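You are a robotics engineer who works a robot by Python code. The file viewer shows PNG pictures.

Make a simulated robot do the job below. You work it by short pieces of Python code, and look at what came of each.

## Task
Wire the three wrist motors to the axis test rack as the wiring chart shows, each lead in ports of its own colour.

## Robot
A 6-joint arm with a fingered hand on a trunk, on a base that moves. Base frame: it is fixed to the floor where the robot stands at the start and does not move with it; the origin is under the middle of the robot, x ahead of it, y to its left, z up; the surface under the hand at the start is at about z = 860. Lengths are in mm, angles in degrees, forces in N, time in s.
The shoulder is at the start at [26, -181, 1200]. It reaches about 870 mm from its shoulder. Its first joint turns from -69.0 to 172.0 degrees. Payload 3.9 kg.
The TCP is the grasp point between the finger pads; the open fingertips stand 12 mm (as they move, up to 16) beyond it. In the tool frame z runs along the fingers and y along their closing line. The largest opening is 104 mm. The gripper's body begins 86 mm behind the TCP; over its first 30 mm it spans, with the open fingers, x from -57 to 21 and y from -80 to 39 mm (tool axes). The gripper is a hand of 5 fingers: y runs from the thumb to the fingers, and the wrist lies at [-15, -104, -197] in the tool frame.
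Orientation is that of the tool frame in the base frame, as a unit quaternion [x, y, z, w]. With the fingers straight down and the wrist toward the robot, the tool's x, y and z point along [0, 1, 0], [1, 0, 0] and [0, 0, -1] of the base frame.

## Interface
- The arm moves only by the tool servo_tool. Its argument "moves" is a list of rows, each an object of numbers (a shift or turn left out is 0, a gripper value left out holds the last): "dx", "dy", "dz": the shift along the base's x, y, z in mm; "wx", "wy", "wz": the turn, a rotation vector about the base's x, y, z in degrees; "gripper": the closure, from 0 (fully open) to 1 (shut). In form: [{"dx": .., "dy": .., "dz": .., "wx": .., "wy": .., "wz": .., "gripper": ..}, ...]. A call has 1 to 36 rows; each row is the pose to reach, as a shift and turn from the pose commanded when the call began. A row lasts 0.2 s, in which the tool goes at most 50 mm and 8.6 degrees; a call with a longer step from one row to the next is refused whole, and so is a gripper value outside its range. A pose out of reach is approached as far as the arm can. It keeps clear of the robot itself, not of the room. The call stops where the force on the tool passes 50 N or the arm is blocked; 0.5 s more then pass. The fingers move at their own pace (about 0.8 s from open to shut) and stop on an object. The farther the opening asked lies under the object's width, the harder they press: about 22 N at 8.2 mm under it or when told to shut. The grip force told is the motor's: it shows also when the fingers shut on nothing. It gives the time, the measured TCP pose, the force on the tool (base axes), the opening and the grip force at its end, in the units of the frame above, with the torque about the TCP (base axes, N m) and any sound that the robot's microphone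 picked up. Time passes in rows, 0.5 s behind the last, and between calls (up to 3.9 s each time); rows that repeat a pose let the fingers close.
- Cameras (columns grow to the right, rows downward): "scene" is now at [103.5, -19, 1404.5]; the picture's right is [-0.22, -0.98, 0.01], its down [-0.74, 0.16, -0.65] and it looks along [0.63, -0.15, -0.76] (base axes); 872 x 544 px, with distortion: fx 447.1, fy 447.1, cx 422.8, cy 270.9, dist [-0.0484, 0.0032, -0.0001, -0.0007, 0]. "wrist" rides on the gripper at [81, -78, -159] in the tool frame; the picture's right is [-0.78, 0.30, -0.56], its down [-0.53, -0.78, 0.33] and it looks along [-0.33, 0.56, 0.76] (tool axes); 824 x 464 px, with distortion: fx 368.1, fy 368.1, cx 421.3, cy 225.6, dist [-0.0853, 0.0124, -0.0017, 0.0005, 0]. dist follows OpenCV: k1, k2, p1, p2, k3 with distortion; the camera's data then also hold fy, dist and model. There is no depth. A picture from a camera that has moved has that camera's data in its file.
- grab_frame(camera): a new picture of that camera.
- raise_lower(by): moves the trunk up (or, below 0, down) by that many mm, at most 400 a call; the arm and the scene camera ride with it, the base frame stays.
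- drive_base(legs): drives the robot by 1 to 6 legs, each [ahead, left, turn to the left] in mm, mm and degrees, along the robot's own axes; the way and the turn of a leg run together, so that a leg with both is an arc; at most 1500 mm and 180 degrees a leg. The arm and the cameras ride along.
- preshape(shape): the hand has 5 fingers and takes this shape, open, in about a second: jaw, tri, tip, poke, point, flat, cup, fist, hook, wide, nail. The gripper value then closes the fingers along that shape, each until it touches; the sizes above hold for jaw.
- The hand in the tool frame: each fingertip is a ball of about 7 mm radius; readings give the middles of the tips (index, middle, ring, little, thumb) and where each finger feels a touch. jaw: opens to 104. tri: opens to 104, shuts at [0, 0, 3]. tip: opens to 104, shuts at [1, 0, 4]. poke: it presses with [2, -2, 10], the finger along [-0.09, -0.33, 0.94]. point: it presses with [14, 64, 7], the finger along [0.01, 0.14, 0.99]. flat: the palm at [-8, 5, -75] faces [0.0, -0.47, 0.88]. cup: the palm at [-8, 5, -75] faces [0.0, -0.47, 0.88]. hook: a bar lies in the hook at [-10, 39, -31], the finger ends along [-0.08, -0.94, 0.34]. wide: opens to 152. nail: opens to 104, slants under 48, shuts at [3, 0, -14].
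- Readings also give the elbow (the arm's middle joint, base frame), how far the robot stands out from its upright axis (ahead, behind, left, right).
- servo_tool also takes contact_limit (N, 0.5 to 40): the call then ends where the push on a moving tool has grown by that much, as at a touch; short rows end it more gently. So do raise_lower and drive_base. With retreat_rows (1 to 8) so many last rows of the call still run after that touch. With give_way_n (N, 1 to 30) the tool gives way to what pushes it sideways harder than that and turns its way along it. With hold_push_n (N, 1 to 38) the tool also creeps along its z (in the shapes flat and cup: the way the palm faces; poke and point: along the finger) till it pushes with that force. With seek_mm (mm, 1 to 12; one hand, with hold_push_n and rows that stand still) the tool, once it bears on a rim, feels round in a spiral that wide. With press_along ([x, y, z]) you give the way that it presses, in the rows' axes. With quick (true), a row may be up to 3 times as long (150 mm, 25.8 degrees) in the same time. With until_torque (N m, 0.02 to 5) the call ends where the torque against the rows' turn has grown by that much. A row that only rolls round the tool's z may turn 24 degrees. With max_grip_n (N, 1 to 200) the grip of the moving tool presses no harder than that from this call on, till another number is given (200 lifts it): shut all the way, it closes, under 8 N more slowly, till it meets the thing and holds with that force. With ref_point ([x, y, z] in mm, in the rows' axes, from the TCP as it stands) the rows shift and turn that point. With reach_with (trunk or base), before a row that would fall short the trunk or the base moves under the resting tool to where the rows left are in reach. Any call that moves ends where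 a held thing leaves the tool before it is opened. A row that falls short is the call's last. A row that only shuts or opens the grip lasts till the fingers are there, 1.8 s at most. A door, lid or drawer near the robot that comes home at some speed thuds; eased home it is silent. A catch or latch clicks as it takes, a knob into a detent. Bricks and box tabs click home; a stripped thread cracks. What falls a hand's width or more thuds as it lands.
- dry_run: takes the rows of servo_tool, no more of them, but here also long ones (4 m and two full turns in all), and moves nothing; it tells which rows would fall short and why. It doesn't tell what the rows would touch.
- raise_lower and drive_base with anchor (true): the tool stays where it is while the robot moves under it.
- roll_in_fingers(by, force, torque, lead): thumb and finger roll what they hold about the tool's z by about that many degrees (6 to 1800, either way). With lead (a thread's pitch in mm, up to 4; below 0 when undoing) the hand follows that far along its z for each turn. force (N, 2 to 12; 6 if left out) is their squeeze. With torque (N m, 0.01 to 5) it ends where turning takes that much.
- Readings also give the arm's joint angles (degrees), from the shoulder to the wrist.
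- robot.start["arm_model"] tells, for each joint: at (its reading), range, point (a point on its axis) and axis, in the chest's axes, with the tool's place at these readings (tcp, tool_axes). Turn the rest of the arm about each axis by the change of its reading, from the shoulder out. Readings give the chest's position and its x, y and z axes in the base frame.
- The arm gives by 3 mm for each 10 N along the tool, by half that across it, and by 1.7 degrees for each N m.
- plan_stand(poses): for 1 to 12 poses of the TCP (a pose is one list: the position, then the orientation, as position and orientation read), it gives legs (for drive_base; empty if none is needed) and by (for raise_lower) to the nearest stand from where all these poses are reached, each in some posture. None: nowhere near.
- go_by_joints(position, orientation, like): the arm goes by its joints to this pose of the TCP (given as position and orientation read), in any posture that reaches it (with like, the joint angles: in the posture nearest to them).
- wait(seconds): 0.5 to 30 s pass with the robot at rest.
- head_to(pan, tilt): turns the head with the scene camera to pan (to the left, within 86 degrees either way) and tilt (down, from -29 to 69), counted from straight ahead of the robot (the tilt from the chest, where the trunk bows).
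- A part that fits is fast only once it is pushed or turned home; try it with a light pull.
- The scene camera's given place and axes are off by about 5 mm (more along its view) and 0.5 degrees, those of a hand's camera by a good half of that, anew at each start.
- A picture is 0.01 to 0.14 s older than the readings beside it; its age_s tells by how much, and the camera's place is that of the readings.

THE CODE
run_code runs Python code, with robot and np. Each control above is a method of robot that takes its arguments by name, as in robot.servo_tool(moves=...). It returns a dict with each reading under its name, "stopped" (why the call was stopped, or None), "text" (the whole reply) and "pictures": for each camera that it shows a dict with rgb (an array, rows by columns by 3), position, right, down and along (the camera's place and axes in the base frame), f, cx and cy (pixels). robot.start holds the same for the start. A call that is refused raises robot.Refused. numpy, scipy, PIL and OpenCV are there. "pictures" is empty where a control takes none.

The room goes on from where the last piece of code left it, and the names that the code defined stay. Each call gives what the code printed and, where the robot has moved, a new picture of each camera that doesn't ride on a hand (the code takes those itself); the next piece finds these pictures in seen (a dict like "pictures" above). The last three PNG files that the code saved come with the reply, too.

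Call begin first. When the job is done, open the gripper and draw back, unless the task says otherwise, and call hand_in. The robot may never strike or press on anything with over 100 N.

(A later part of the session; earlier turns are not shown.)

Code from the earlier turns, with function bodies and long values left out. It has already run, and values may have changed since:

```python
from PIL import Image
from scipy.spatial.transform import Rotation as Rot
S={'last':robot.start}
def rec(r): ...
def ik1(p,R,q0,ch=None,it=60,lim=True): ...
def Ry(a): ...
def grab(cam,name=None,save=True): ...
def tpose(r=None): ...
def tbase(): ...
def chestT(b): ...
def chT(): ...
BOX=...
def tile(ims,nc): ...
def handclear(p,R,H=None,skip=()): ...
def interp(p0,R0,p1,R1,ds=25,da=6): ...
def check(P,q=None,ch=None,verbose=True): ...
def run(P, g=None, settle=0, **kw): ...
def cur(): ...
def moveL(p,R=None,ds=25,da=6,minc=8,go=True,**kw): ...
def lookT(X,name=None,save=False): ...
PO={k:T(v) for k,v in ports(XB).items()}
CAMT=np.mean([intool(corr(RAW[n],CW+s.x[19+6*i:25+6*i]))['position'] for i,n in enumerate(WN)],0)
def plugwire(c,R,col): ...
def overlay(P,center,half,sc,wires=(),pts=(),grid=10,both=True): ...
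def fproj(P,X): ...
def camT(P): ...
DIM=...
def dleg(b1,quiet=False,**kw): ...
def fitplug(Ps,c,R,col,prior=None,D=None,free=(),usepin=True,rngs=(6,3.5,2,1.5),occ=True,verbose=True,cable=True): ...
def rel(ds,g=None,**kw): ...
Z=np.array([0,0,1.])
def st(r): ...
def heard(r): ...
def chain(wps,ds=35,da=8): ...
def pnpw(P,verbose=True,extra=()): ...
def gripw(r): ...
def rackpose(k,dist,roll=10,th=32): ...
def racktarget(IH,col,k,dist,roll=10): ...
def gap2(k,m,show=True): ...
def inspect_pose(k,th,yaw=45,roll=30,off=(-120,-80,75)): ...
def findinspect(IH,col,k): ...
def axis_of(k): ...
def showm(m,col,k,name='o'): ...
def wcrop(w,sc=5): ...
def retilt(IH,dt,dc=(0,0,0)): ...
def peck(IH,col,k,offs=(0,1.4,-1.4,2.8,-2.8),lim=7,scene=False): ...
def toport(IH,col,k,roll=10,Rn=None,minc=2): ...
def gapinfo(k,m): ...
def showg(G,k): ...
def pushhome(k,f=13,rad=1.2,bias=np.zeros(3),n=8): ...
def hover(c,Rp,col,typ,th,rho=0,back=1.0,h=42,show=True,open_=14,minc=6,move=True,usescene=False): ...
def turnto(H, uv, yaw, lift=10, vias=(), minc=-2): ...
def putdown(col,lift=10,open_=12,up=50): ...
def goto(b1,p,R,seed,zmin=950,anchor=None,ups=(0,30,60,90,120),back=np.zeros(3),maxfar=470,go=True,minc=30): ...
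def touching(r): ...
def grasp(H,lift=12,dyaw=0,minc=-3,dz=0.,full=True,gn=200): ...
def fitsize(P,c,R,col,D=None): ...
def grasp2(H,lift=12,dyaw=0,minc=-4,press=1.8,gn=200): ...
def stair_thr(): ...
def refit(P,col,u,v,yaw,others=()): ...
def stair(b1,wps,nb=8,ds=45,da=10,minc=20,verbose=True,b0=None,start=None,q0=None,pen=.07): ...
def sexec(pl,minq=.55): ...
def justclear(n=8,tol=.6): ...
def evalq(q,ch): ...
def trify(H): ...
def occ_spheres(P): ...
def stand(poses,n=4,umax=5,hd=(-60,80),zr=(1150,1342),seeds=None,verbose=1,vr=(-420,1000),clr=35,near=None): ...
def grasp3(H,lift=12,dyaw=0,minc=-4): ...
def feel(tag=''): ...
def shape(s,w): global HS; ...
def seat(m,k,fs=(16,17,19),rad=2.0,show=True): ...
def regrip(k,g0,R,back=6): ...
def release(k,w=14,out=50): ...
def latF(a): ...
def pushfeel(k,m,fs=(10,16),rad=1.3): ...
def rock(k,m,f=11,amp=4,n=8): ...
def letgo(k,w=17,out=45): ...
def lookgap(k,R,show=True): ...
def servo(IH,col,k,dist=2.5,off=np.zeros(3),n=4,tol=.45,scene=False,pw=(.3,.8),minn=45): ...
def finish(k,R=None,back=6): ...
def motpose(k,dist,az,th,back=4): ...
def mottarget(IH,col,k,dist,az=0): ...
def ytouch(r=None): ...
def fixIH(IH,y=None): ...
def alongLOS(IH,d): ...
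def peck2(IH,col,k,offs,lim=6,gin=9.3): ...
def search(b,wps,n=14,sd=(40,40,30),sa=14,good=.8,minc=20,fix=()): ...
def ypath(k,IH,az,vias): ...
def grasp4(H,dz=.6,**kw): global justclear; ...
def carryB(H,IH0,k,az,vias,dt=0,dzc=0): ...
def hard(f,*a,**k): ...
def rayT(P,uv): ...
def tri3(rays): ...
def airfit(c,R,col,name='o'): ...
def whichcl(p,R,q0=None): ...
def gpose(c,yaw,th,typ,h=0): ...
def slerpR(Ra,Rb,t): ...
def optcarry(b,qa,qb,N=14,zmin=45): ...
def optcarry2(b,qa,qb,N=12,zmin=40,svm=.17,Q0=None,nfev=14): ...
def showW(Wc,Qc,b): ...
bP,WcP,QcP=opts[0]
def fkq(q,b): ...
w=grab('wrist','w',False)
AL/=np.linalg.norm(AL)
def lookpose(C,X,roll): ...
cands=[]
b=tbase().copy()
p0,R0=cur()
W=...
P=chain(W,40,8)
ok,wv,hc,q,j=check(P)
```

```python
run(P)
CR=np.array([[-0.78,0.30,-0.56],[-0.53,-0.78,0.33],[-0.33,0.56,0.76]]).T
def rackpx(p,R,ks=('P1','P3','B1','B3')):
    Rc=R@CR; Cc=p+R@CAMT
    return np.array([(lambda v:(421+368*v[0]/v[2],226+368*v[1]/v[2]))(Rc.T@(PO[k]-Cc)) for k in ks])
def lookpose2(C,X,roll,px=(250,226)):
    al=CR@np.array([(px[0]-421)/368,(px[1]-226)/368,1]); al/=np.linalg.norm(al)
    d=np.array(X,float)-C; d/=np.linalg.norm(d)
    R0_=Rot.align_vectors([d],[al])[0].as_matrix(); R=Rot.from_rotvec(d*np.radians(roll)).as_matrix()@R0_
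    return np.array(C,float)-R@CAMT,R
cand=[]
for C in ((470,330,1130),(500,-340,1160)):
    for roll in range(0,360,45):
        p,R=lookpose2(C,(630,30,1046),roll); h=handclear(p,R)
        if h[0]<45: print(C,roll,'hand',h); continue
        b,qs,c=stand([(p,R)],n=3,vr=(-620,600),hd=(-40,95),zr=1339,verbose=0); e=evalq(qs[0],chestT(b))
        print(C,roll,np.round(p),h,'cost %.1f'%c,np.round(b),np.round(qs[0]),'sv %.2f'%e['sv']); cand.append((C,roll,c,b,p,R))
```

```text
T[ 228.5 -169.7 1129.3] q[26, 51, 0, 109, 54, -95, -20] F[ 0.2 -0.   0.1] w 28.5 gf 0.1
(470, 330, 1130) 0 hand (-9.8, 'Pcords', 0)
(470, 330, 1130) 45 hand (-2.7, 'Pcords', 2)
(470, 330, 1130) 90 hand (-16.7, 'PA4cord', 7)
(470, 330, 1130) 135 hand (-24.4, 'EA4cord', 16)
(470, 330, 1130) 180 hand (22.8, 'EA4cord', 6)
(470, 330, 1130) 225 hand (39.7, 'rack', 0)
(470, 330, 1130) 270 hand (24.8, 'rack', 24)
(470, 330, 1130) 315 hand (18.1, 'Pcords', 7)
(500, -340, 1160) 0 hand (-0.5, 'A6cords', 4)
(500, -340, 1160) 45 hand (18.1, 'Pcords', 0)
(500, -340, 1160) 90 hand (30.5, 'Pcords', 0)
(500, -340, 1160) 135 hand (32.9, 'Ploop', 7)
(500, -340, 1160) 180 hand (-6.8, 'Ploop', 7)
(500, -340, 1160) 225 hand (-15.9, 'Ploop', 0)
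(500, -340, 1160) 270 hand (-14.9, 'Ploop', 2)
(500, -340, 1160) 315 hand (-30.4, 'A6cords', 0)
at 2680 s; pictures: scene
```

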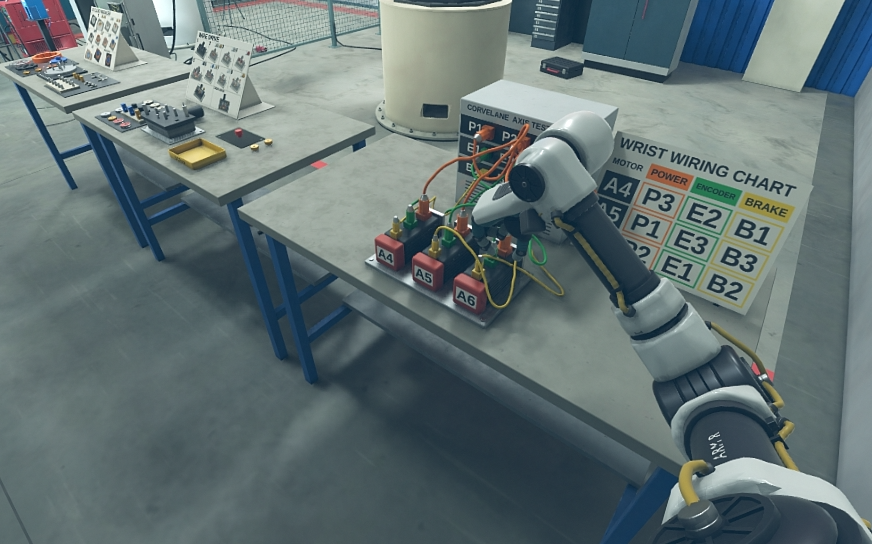

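```python
cand=[]
for C in ((440,420,1150),(450,-430,1190),(330,40,1300)):
    for roll in range(0,360,45):
        p,R=lookpose2(C,(630,30,1046),roll); h=handclear(p,R)
        if h[0]<55: continue
        b,qs,c=stand([(p,R)],n=3,vr=(-620,600),hd=(-40,95),zr=1339,verbose=0); e=evalq(qs[0],chestT(b))
        print(len(cand),C,roll,np.round(p),h,'cost %.1f'%c,np.round(b),np.round(qs[0]),'sv %.2f'%e['sv']); cand.append((C,roll,c,b,p,R))
```

```text
0 (440, 420, 1150) 0 [ 473.  231. 1176.] (76.8, 'Pcords', 0) cost 0.0 [ -76.  600.    6. 1339.] [ 22.   5.   0.  97. -68. -67.  13.] sv 0.39
1 (440, 420, 1150) 45 [ 438.  229. 1120.] (70.1, 'PA4cord', 7) cost 0.0 [-158.  600.    5. 1339.] [ 26.   5.   0.  75. -82. -70.  78.] sv 0.38
2 (440, 420, 1150) 180 [ 555.  306. 1044.] (71.4, 'EA4cord', 3) cost 0.0 [-117.  600.   16. 1339.] [  40.    5.    0.   44.  -62.  -85. -135.] sv 0.26
3 (440, 420, 1150) 225 [ 590.  308. 1099.] (105.4, 'rack', 0) cost 0.0 [-116.  600.   15. 1339.] [ 47.   5.   0.  44. -57. -77. -99.] sv 0.25
4 (440, 420, 1150) 270 [ 580.  287. 1161.] (93.1, 'rack', 0) cost 0.0 [ -98.  600.   13. 1339.] [ 43.   5.   0.  66. -55. -73. -70.] sv 0.34
5 (440, 420, 1150) 315 [ 532.  255. 1193.] (103.4, 'Pcords', 7) cost 0.0 [-191.  585.   10. 1339.] [ 52.   5.   0.  50. -66. -60. -18.] sv 0.27
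6 (450, -430, 1190) 0 [ 432. -241. 1151.] (66.8, 'A6cords', 1) cost 0.0 [ -64.   26.   -0. 1339.] [ 21.  52.   0.  99. 108. -85. 141.] sv 0.28
7 (450, -430, 1190) 45 [ 468. -238. 1207.] (112.7, 'Pcords', 0) cost 0.0 [ -94. -282.   17. 1339.] [  30.   21.    0.  116.   78.  -87. -144.] sv 0.37
8 (450, -430, 1190) 90 [ 529. -256. 1224.] (114.0, 'Ploop', 7) cost 0.0 [ -31. -158.    3. 1339.] [  38.   25.    0.  100.  100.  -87. -114.] sv 0.39
9 (450, -430, 1190) 135 [ 579. -286. 1193.] (95.8, 'Ploop', 7) cost 0.0 [ -52. -242.   -0. 1339.] [ 47.   8.   0.  78.  87. -81. -84.] sv 0.32
10 (450, -430, 1190) 180 [ 589. -309. 1132.] (76.6, 'Ploop', 0) cost 0.0 [ -29. -117.    0. 1339.] [ 43.  25.   0.  67. 101. -76. -54.] sv 0.25
11 (450, -430, 1190) 225 [ 553. -312. 1076.] (78.3, 'Ploop', 0) cost 0.0 [ -79. -230.   -0. 1339.] [ 36.  10.   0.  74.  76. -65.  -6.] sv 0.28
12 (450, -430, 1190) 270 [ 492. -294. 1059.] (79.4, 'Ploop', 0) cost 0.0 [ -85. -214.   -0. 1339.] [ 24.   9.   0.  92.  62. -70.  49.] sv 0.37
13 (450, -430, 1190) 315 [ 442. -264. 1090.] (59.0, 'A6cords', 0) cost 0.0 [ -24.   -9.    0. 1339.] [  5.  54.   0. 106. 103. -64.  92.] sv 0.26
at 2680 s; pictures: none, as the robot has not moved
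```

```python
C,roll,c,b,p,R=cand[11]; b=b.copy(); b[:3]=(-120,-300,15); p0,R0=cur()
q,o=ik1(p,R,np.array([36,10,0,74,76,-65,-6.]),chestT(b)); print(o,q,evalq(q,chestT(b)))
pl=search(b,[(np.array([330,-300,1150.]),slerpR(R0,R,.5)),(p,R)],n=8,minc=45)
sexec(pl)
rel([Z*0]*2)
w=camT(grab('wrist','w',False)); wR=w; Image.fromarray(w['rgb']).crop((0,0,560,464)).resize((1680,1392),Image.LANCZOS).save('w.png')
```

```text
True [ 31.41  19.53   0.    78.82  76.92 -52.98   1.2 ] {'m': np.float64(42.52891464734216), 'cl': np.float64(177.60217521850026), 'sc': np.float64(209.20781158812514), 'sv': np.float64(0.2678737580131438), 'det': np.float64(-1.049382293414593)}
  search 5 tries 2 s [[367.0, -306.0, 1141.0], [553.0, -312.0, 1076.0]]
  stair quality 0.81 hand 78 [('b', [-323.0, -436.0, 63.0]), ('a', 2), ('b', [-265.0, -397.0, 49.0]), ('a', 4), ('b', [-120.0, -300.0, 15.0]), ('a', 6)] qend [ 31.  20.   0.  79.  77. -53.   1.]
T[ 266.9 -209.8 1134.1] q[18, 64, 0, 110, 74, -76, -9] F[ 0.9  0.1 -0.5] w 28.5 gf 0.1
T[ 347.8 -288.4 1140.4] q[9, 74, 0, 101, 108, -51, -8] F[-0.  -0.9 -0.7] w 28.5 gf 0.2
T[ 553.9 -313.  1076.9] q[31, 19, 0, 81, 76, -53, 3] F[-0.1 -0.6 -0.2] w 28.5 gf 0.0
T[ 553.8 -313.  1076.8] q[31, 19, 0, 81, 76, -53, 3] F[-0.5 -0.2  0.5] w 28.5 gf 0.0 mF[-0.2  0.3 -0.3]
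Traceback (most recent call last):
  File "code396", line 6, in <module>
    w=camT(grab('wrist','w',False)); wR=w; Image.fromarray(w['rgb']).crop((0,0,560,464)).resize((1680,1392),Image.LANCZOS).save('w.png')
           ~~~~^^^^^^^^^^^^^^^^^^^
  File "code13", line 12, in grab
    p=corr(p0,CS if cam=='scene' else CW)
  File "code34", line 16, in corr
    R=Rc(p); Rn=R@Rot.from_rotvec(np.radians(x[3:6])).as_matrix(); o={k:v for k,v in p.items() if k!='_R'}; o['position']=p['position']+R@x[:3]; o['right'],o['down'],o['along']=Rn.T; return o
TypeError: 'numpy.ndarray' object is not callable
at 2698 s; pictures: scene
```

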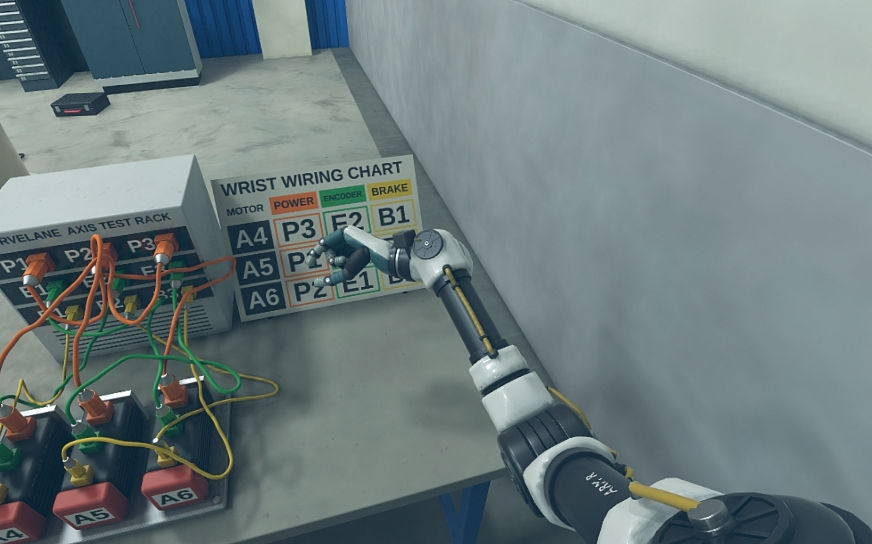

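```python
def Rc(p):
    M=np.array([p['right'],p['down'],p['along']],float).T
    U_,_,Vt=np.linalg.svd(M); return U_@Vt
w=camT(grab('wrist','w',False)); wR=w; Image.fromarray(w['rgb']).crop((0,0,560,464)).resize((1680,1392),Image.LANCZOS).save('w.png')
s=camT(lookT(np.array([520,20,1000.]),'s')); x,y=fproj(s,np.array([520,20,1000.])); Image.fromarray(s['rgb']).crop((int(x)-190,int(y)-160,int(x)+210,int(y)+190)).resize((1600,1400),Image.LANCZOS).save('s.png')
```

```text
at 2700 s; pictures: scene, w.png, s.png
```

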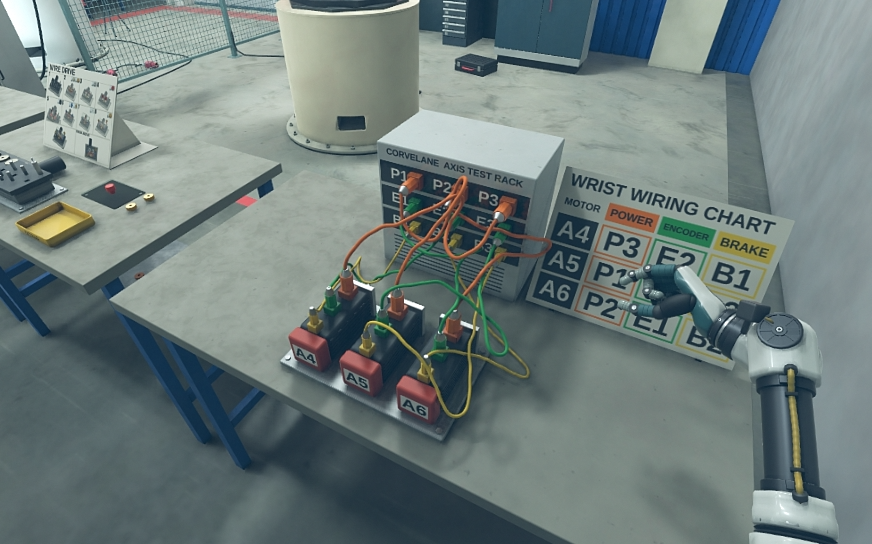

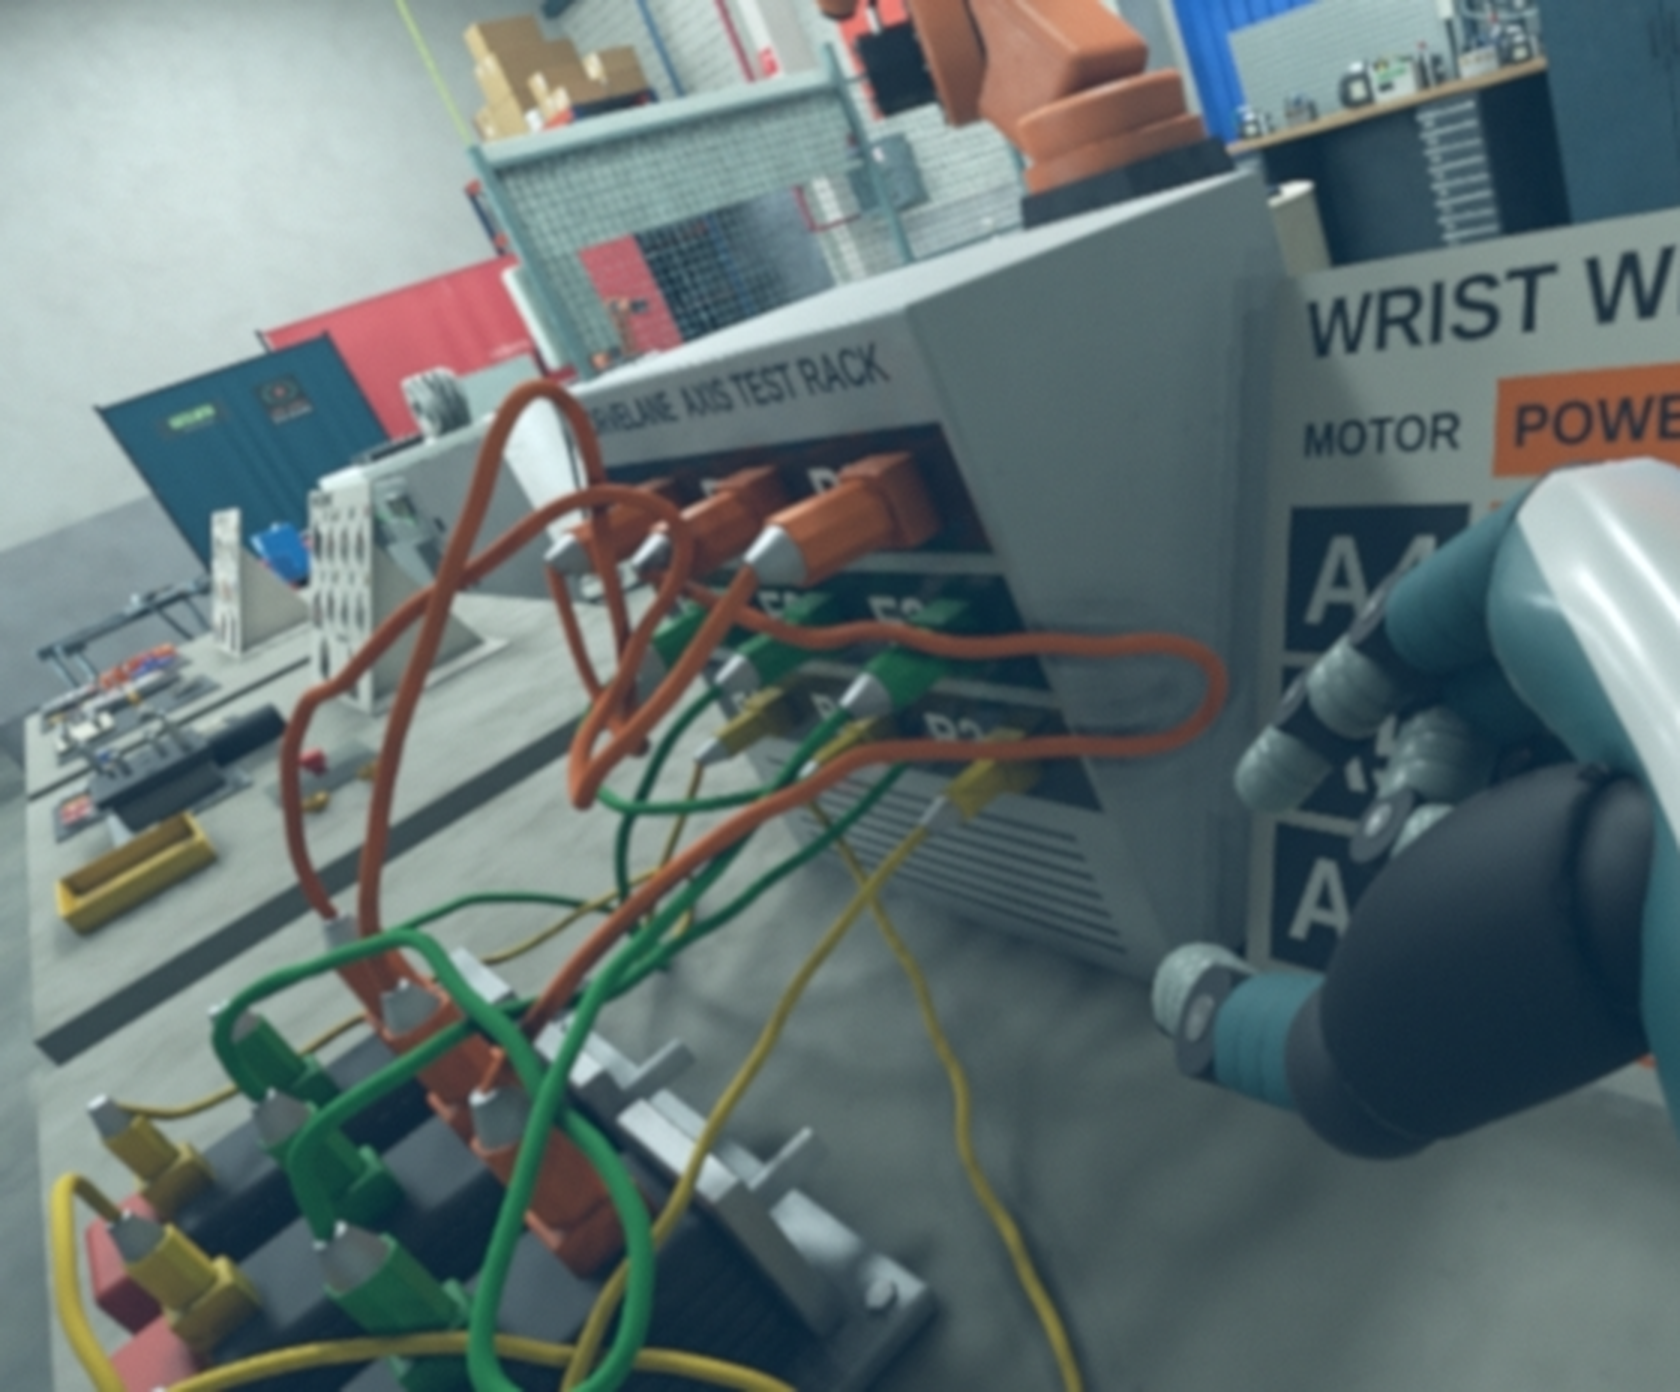

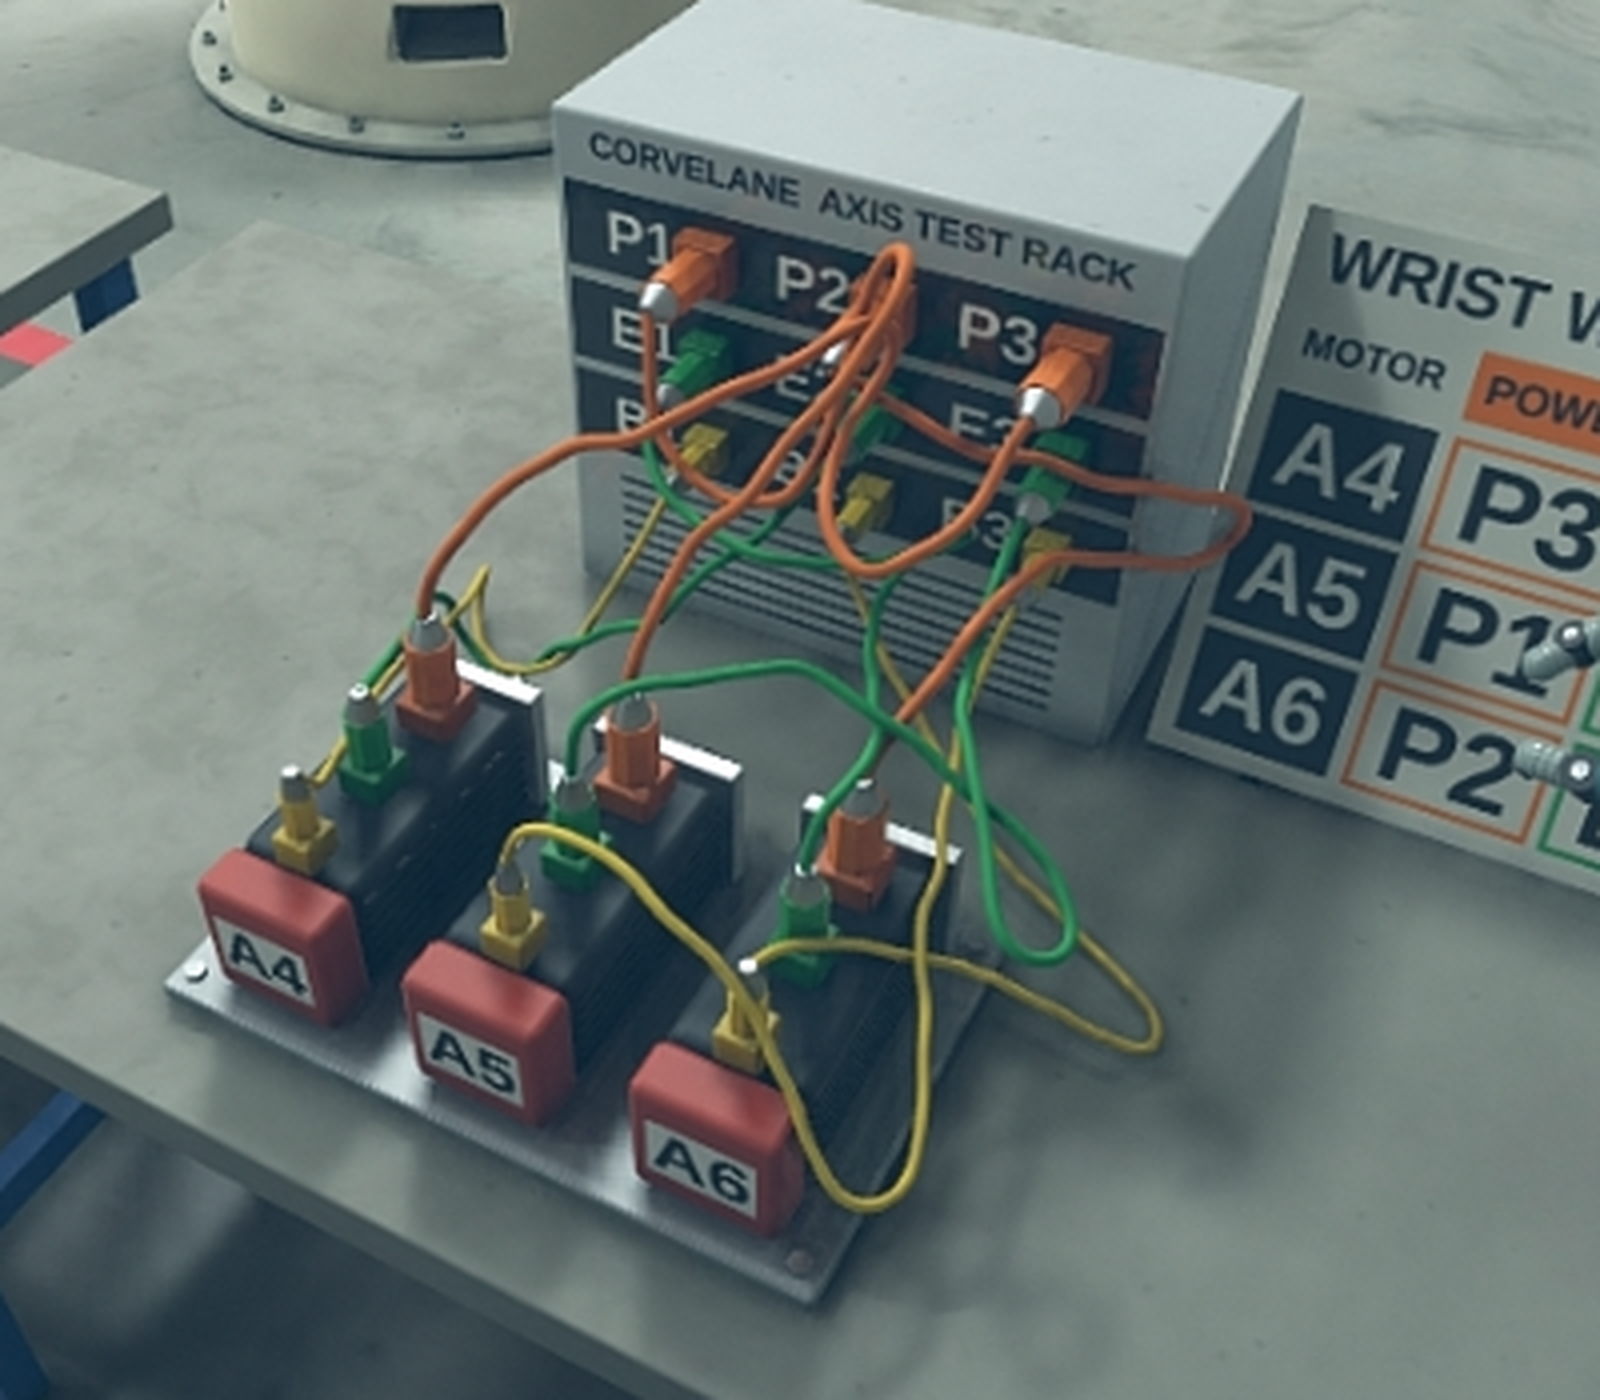

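```python
def seatedpose(k):
    a=axis_of(k); return PO[k]-a*DIM[k[0]]['L']/2,(np.eye(3) if len(k)==2 else Ry(90))
ks=['P1','P2','P3','E1','E2','E3','B1','B2','B3','PA4','PA5','PA6','EA4','EA5','EA6','BA4','BA5','BA6']
try: wRp=pnpw(wR,True)
except Exception as ex: print(ex); wRp=wR
im1=[];im2=[]
for k in ks:
    c_,R_=seatedpose(k); a=axis_of(k)
    def pri(c,R,k=k,a=a): d=c-PO[k]; return np.r_[(d-a*(d@a))/1.5,(R[:,0]-a)*57/2.]
    try:
        cc,RR,_=fitplug([wRp,s],c_,R_,k[0],pri,usepin=False,verbose=False,cable=False,rngs=(3,2,1.5)); print(k,'gap %.1f'%((PO[k]-cc)@a-DIM[k[0]]['L']/2),S['fit'][0])
    except Exception as ex: print(k,ex)
    (im1 if len(k)==2 else im2).append(overlay(wRp if len(k)==2 else s,c_,32 if len(k)==2 else 25,6 if len(k)==2 else 7.68,plugwire(c_,R_,k[0]),grid=0)[1])
Image.fromarray(tile(im1,3)).save('o1.png'); Image.fromarray(tile(im2,3)).save('o2.png')
```

```text
pnp holes 0 edges 107 [ 0.4 -0.1 -0. ] sd [0.62 0.57 0.58]
P1 gap 0.3 [41, 37]
P2 gap -0.5 [48, 24]
P3 gap 1.5 [88, 45]
E1 gap -1.7 [30, 24]
E2 gap 0.3 [15, 16]
E3 gap 0.5 [40, 20]
B1 gap -0.1 [25, 17]
B2 gap 0.7 [28, 15]
B3 gap -0.3 [38, 19]
PA4 gap 2.9 [29, 29]
PA5 gap -1.0 [64, 32]
PA6 gap -0.4 [50, 31]
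EA4 gap 0.4 [28, 21]
EA5 gap 0.3 [40, 20]
EA6 gap 0.9 [59, 26]
BA4 gap -0.2 [35, 19]
BA5 gap 0.9 [47, 17]
BA6 gap 3.5 [0, 17]
at 2700 s; pictures: o1.png, o2.png
```

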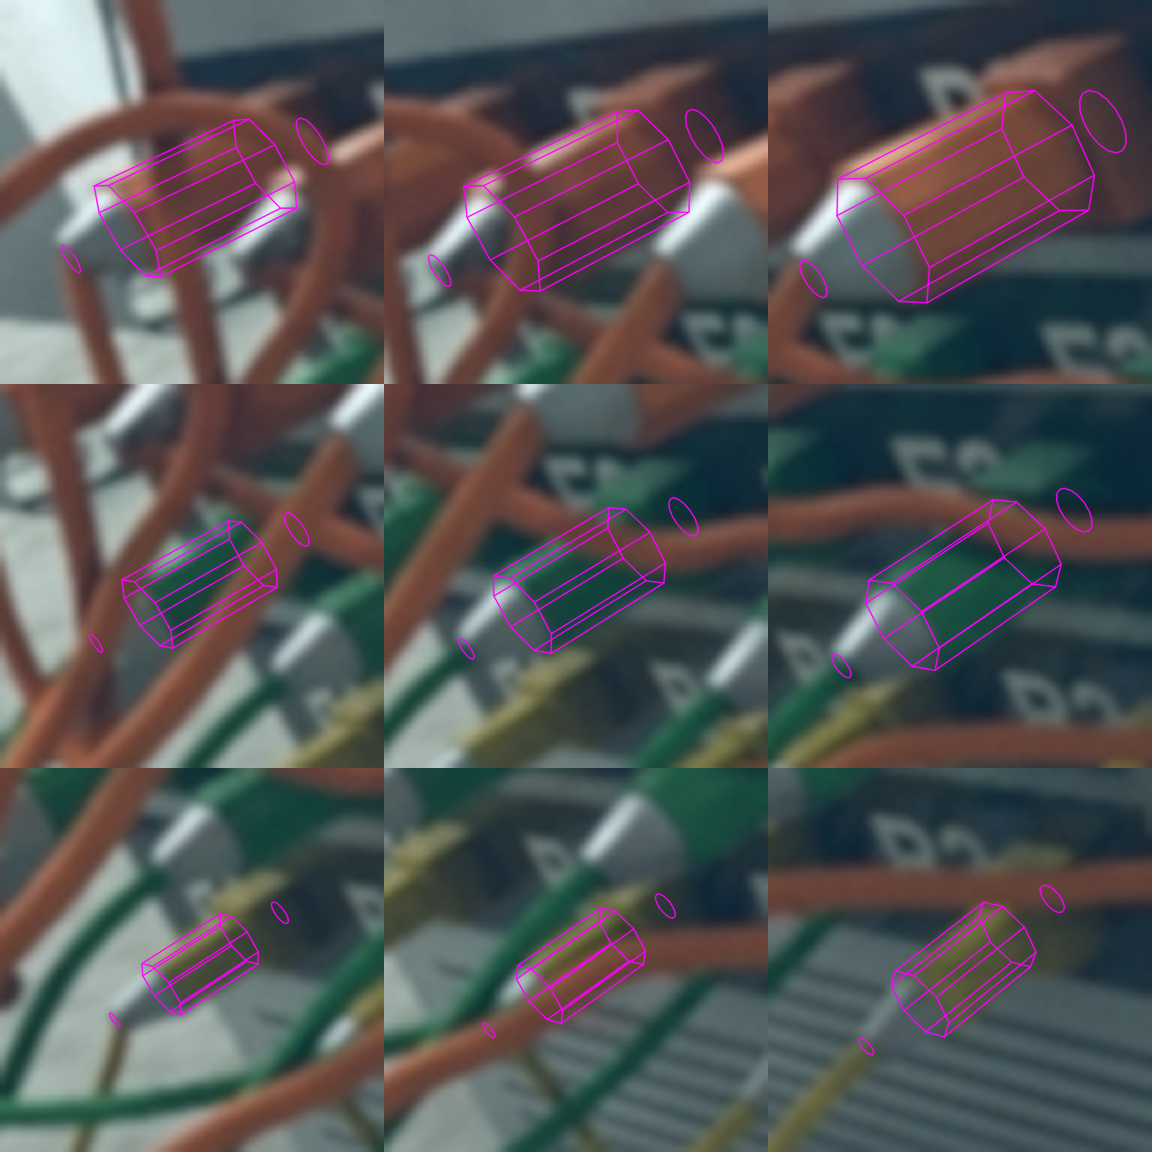

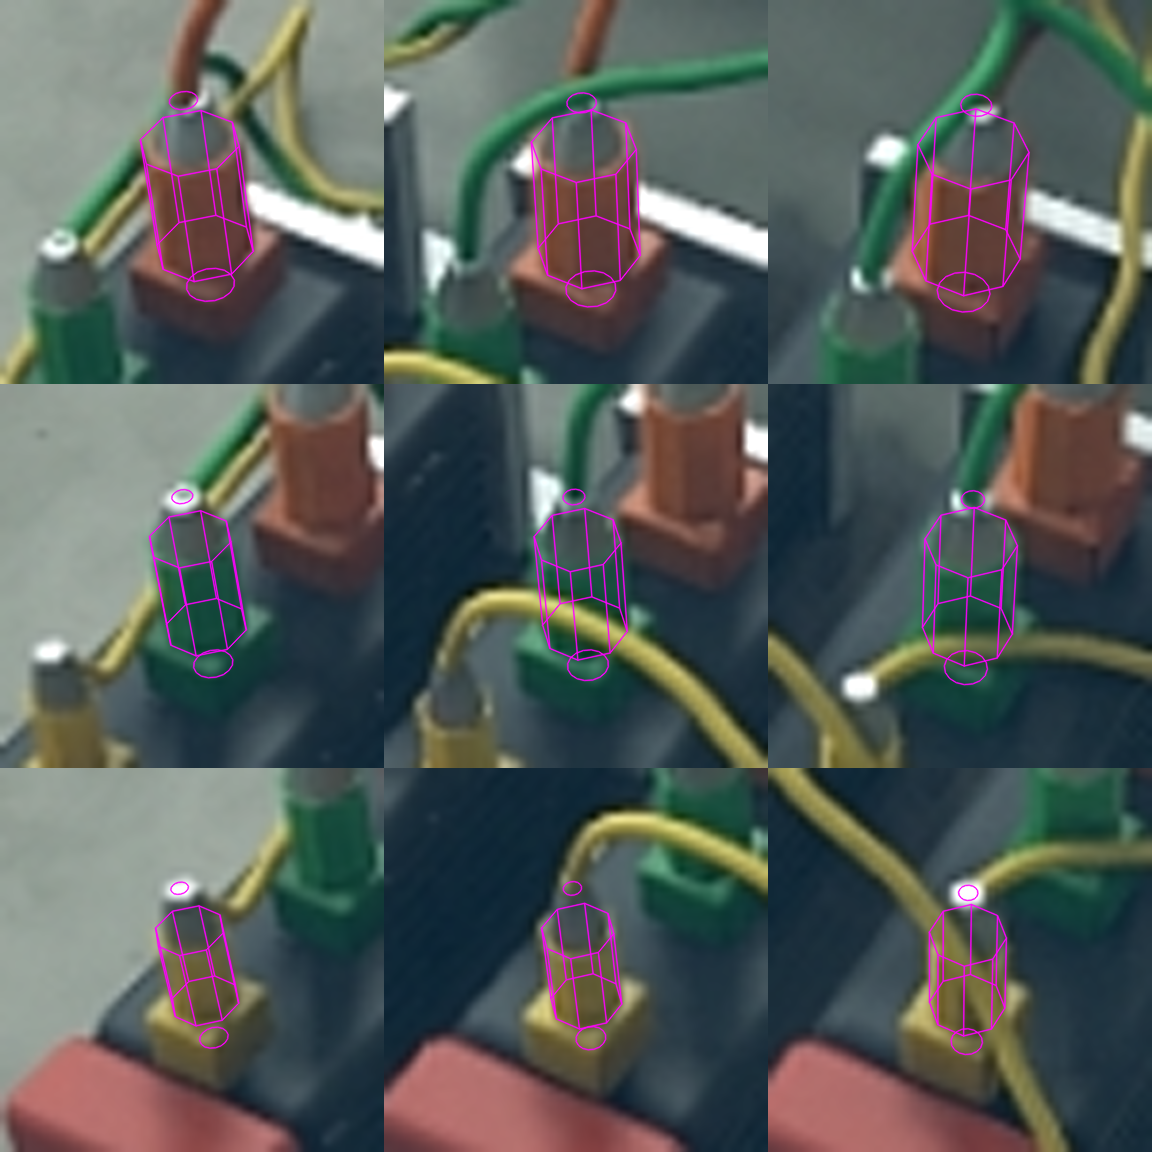

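```python
p0,R0=cur(); found=[]
for C_ in ((300,-420,1040),(330,-450,1050),(260,-400,1030),(240,-360,1030),(380,-460,1070)):
  for px_ in ((250,226),(200,300),(300,120),(150,150)):
    for roll in range(180,300,15):
        p,R=lookpose2(C_,(390,-30,975),roll,px_); h=handclear(p,R)
        if h[0]<50: continue
        P=interp(p0,R0,p,R,40,8); ok,wv,hc,q,j=check(P,verbose=False)
        if ok and wv['cl']>50 and wv['m']>15 and wv['sv']>.17 and wv['sc']>70 and hc[0]>50 and j<20: found.append((len(P),C_,px_,roll,hc,p,R,wv))
found.sort(key=lambda t:(t[1][2],t[0]))
for f_ in found[:8]: print(f_[:5],np.round(f_[5]))
```

```text
(5, (260, -400, 1030), (150, 150), 180, (77.2, 'BA6cord', 0)) [ 418. -308.  965.]
(6, (260, -400, 1030), (200, 300), 180, (50.6, 'BA6cord', 7)) [ 405. -272. 1025.]
(6, (260, -400, 1030), (150, 150), 195, (55.9, 'table', 7)) [ 401. -307.  936.]
(5, (300, -420, 1040), (200, 300), 195, (55.1, 'BA6cord', 0)) [ 431. -280. 1015.]
(5, (300, -420, 1040), (150, 150), 195, (68.5, 'table', 7)) [ 434. -314.  949.]
(6, (300, -420, 1040), (300, 120), 195, (51.3, 'BA6cord', 0)) [ 402. -288.  942.]
(6, (300, -420, 1040), (150, 150), 180, (78.1, 'Ploop', 0)) [ 449. -312.  979.]
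(7, (300, -420, 1040), (200, 300), 180, (57.3, 'BA6cord', 7)) [ 428. -275. 1040.]
at 2700 s; pictures: none, as the robot has not moved
```

```python
f_=found[0]; moveL(f_[5],f_[6],ds=35,da=7,minc=50,settle=2)
w=camT(grab('wrist','w',False)); wL=pnpw(w,True)
x,y=fproj(wL,np.array([400,30,985.])); Image.fromarray(w['rgb']).crop((max(0,int(x)-150),max(0,int(y)-120),int(x)+150,int(y)+130)).resize((1500,1250),Image.LANCZOS).save('w.png')
im=[]
for k in ('BA6','EA6','PA6','BA5','PA4','BA4'):
    c_,R_=seatedpose(k); a=axis_of(k)
    def pri(c,R,k=k,a=a): d=c-PO[k]; return np.r_[(d-a*(d@a))/1.5,(R[:,0]-a)*57/2.]
    cc,RR,_=fitplug([wL],c_,R_,k[0],pri,usepin=False,verbose=False,cable=False,rngs=(3,2,1.5)); print(k,'gap %.1f'%((PO[k]-cc)@a-DIM[k[0]]['L']/2),S['fit'][0])
    im.append(overlay(wL,c_,32,6,plugwire(c_,R_,k[0]),grid=0)[1])
Image.fromarray(tile(im,3)).save('o1.png')
```

```text
check ok True {'m': 28.94, 'cl': 79.11, 'sc': 103.47, 'sv': 0.2} hand (77.2, 'BA6cord', 0) jump 12 qend [ -0.  18.   0. 102.  87. -35. -47.]
T[ 416.8 -307.9  966.7] q[0, 18, 0, 103, 87, -35, -46] F[-0.4  0.   0.1] w 28.5 gf 0.0 mF[-0.3  0.1  0.1]
  pnp holes 0 edges 103 [ 0.8  1.1 -2. ] sd [0.64 0.7  0.72]
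BA6 gap 0.4 [43]
EA6 gap -0.0 [61]
PA6 gap 1.2 [59]
BA5 gap -0.0 [40]
PA4 gap -0.0 [42]
BA4 gap -0.5 [40]
at 2703 s; pictures: scene, w.png, o1.png
```

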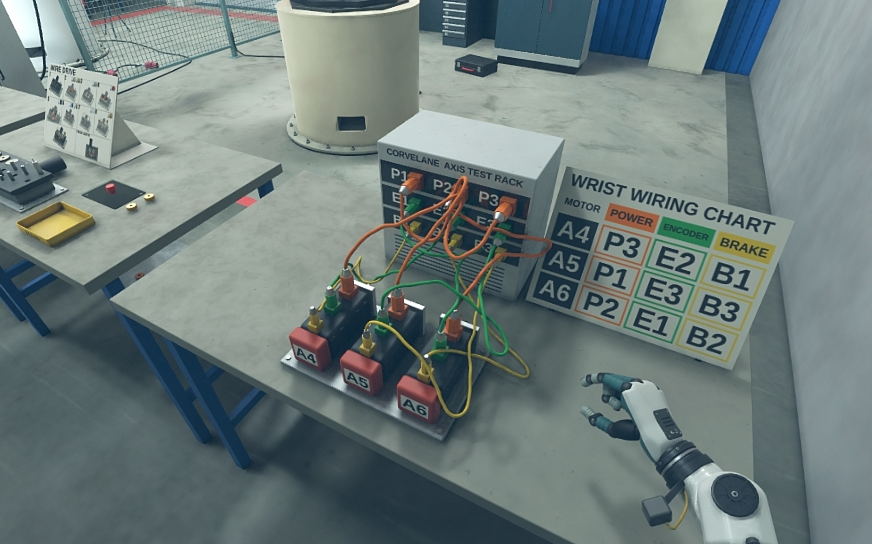

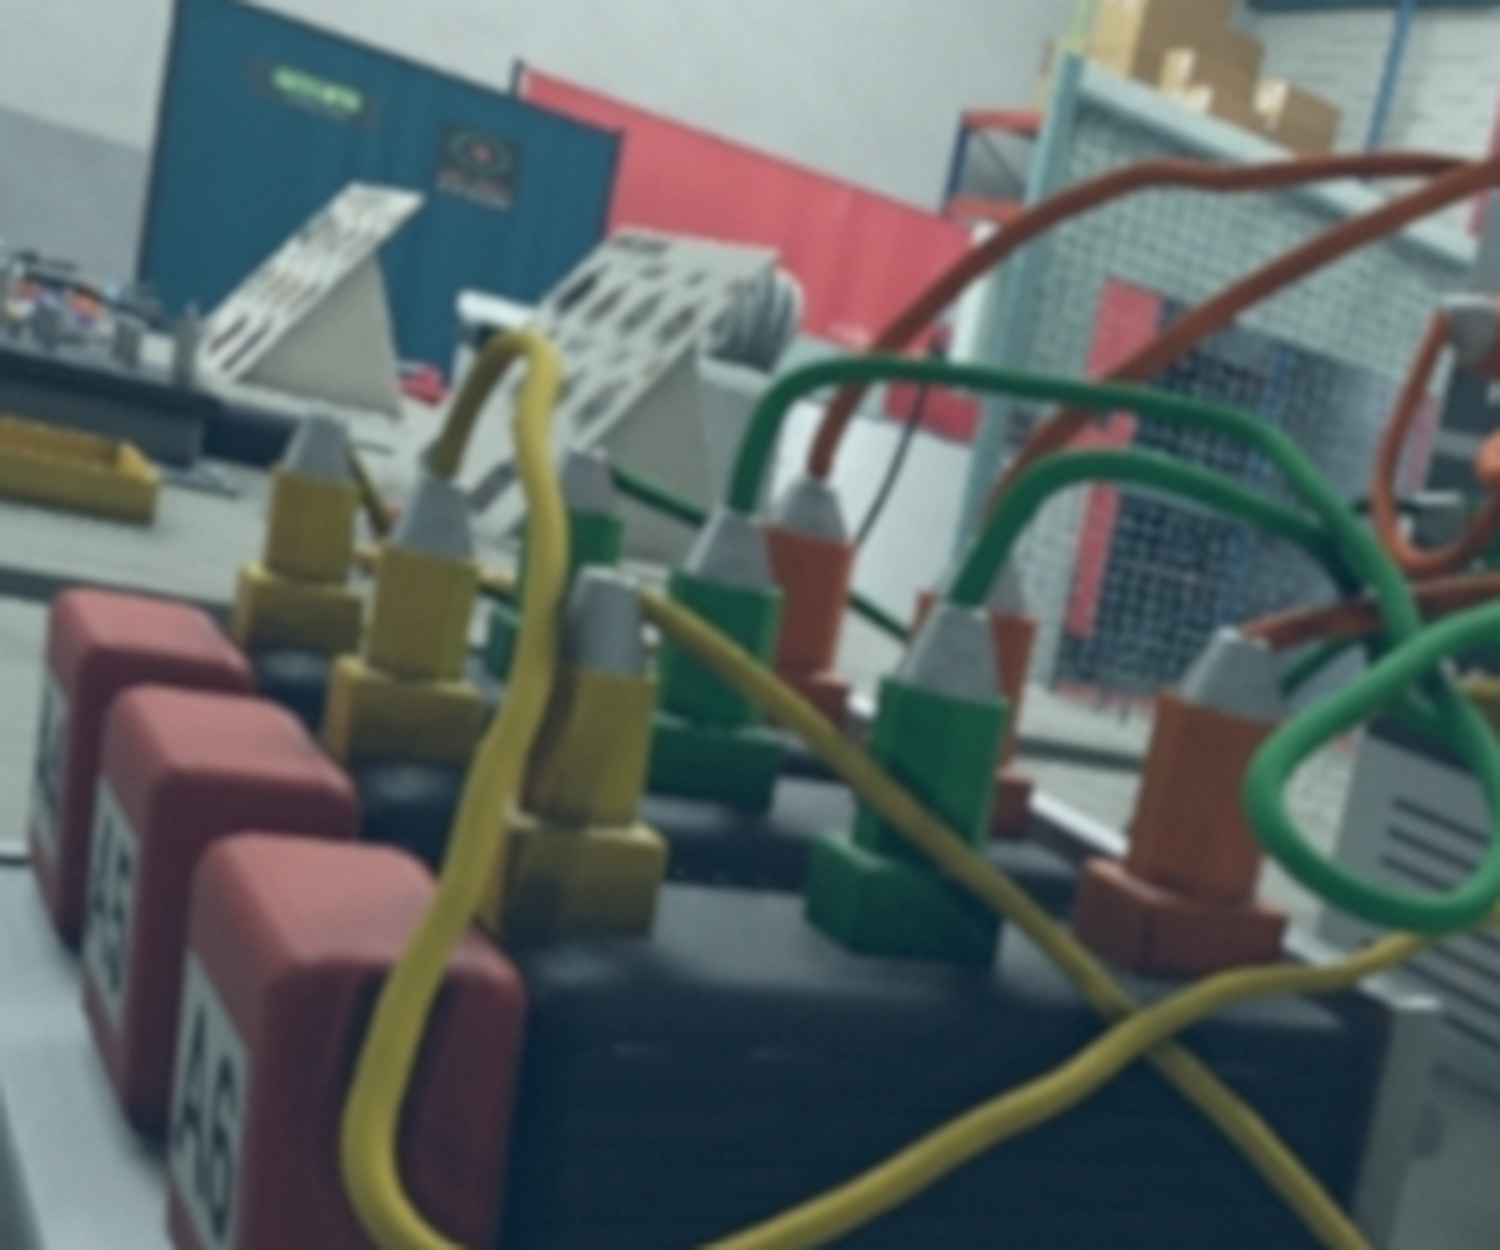

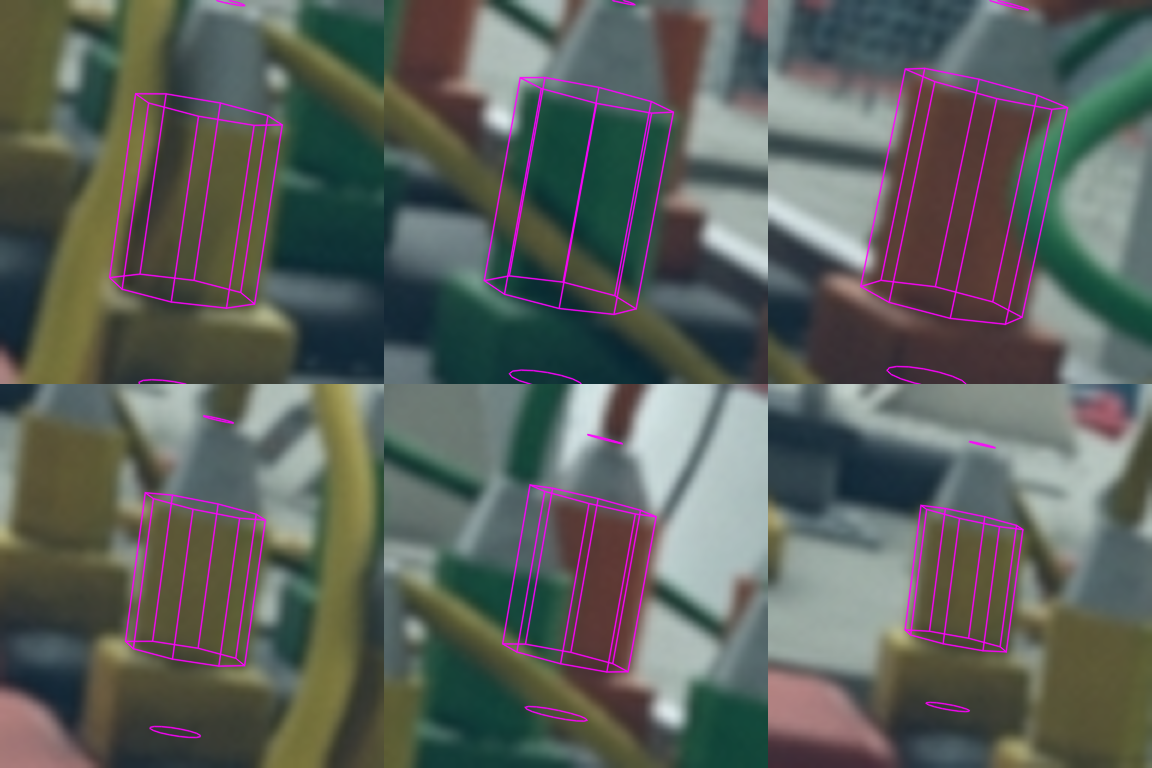

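```python
p0,R0=cur()
moveL(p0+np.array([20,-10,110.]),R0,ds=35,minc=50)
rel([Z*0]*5,g=0.0)
b=tbase().copy(); b[0]-=260; dleg(b)
r=rec(robot.wait(seconds=5)); print(heard(r),r.get('touch'),tpose()[0],handclear(*tpose()))
s=camT(lookT(np.array([520,0,980.]),'s')); x,y=fproj(s,np.array([520,0,980.])); Image.fromarray(s['rgb']).crop((int(x)-150,int(y)-130,int(x)+200,int(y)+130)).resize((1400,1040),Image.LANCZOS).save('s.png')
```

```text
check ok True {'m': 29.56, 'cl': 106.59, 'sc': 108.95, 'sv': 0.21} hand (79.7, 'BA6cord', 0) jump 7 qend [  5.  22.   0. 114.  70. -39. -19.]
T[ 436.4 -319.9 1075.7] q[4, 22, 0, 115, 69, -38, -19] F[-1.4 -0.2 -0.2] w 28.5 gf 0.0
T[ 436.7 -319.8 1075.6] q[4, 22, 0, 115, 69, -38, -19] F[-0.5 -0.2  0.1] w 90.0 gf 0.1 mF[-0. -0. -0.]
  base [-378.8 -300.6   14.8 1338.7] err [-0.7 -1.5  0.1] T[ 176.7 -320.  1075.7] q[4, 22, 0, 115, 69, -38, -19] F[0.5 0.2 0.2] w 90.0 gf 0.0
[] None [ 178.29 -319.52 1075.6 ] (173.5, 'BA5cord', 0)
at 2720 s; pictures: scene, s.png
```

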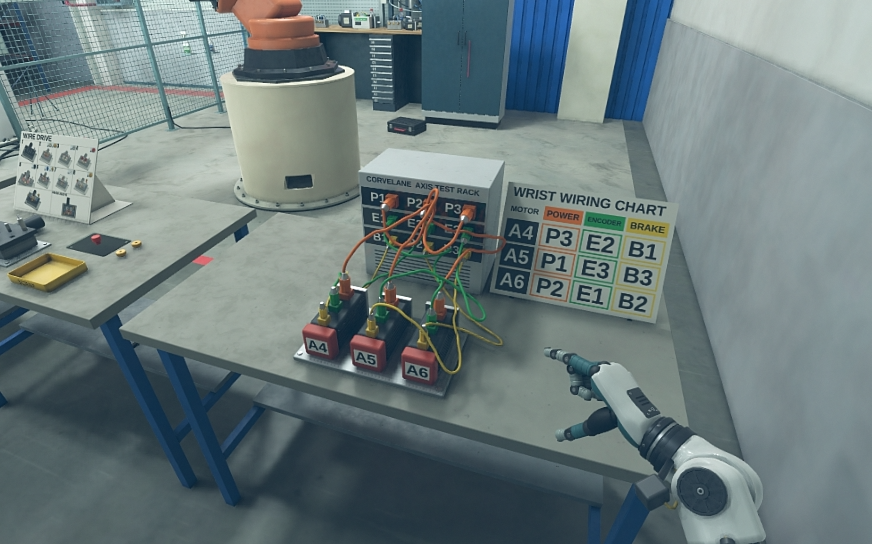

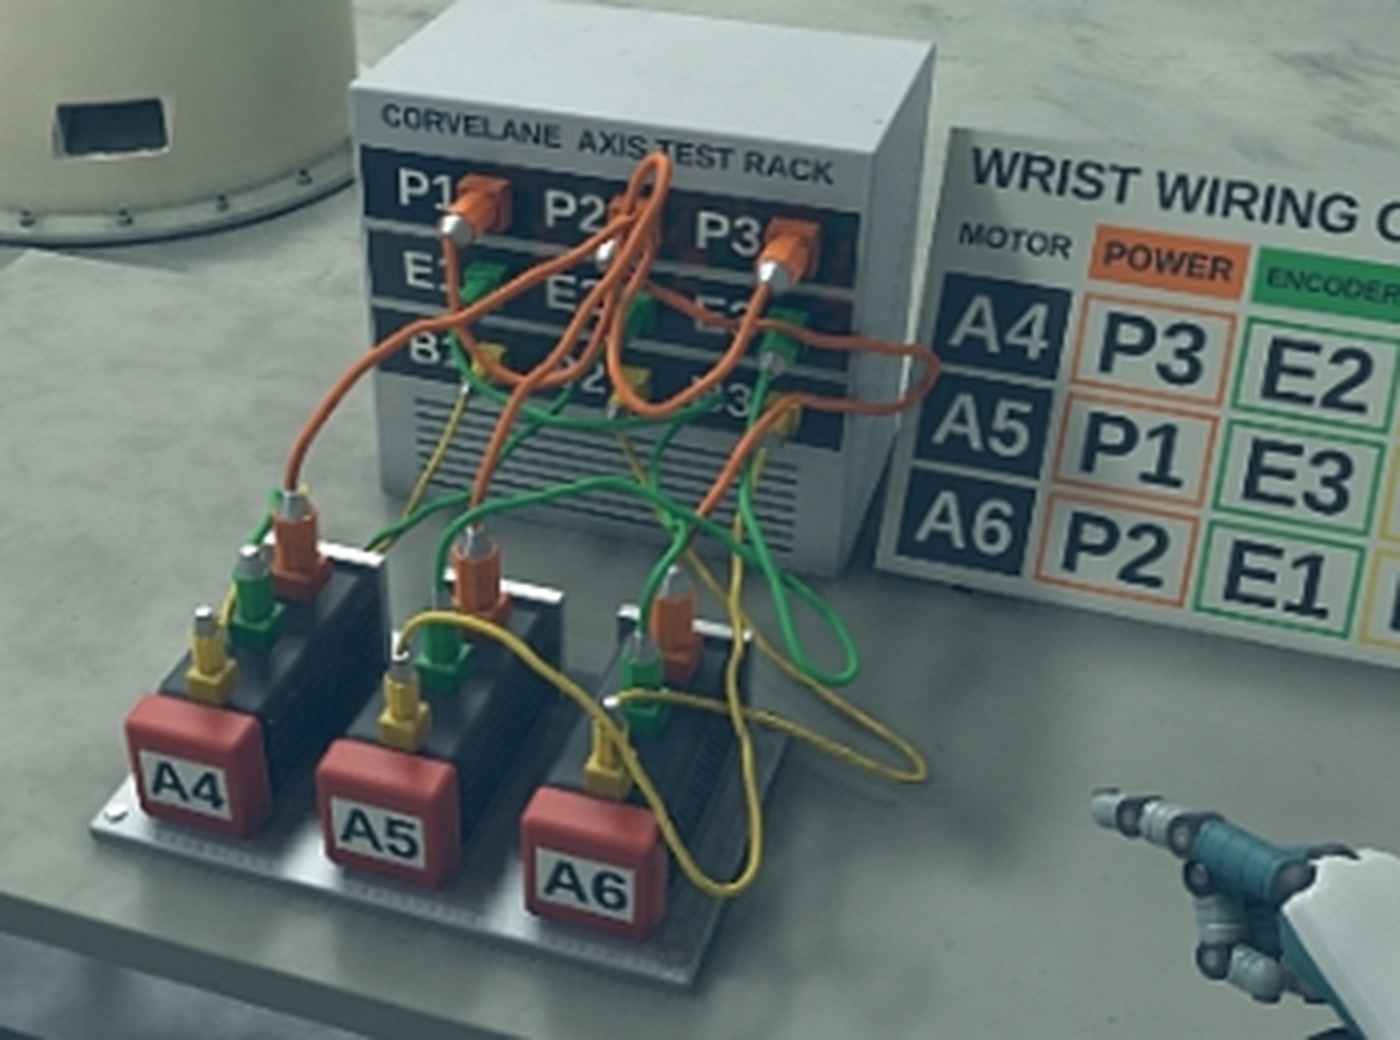

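Request:
hand_in()

```text
Handed in.
```

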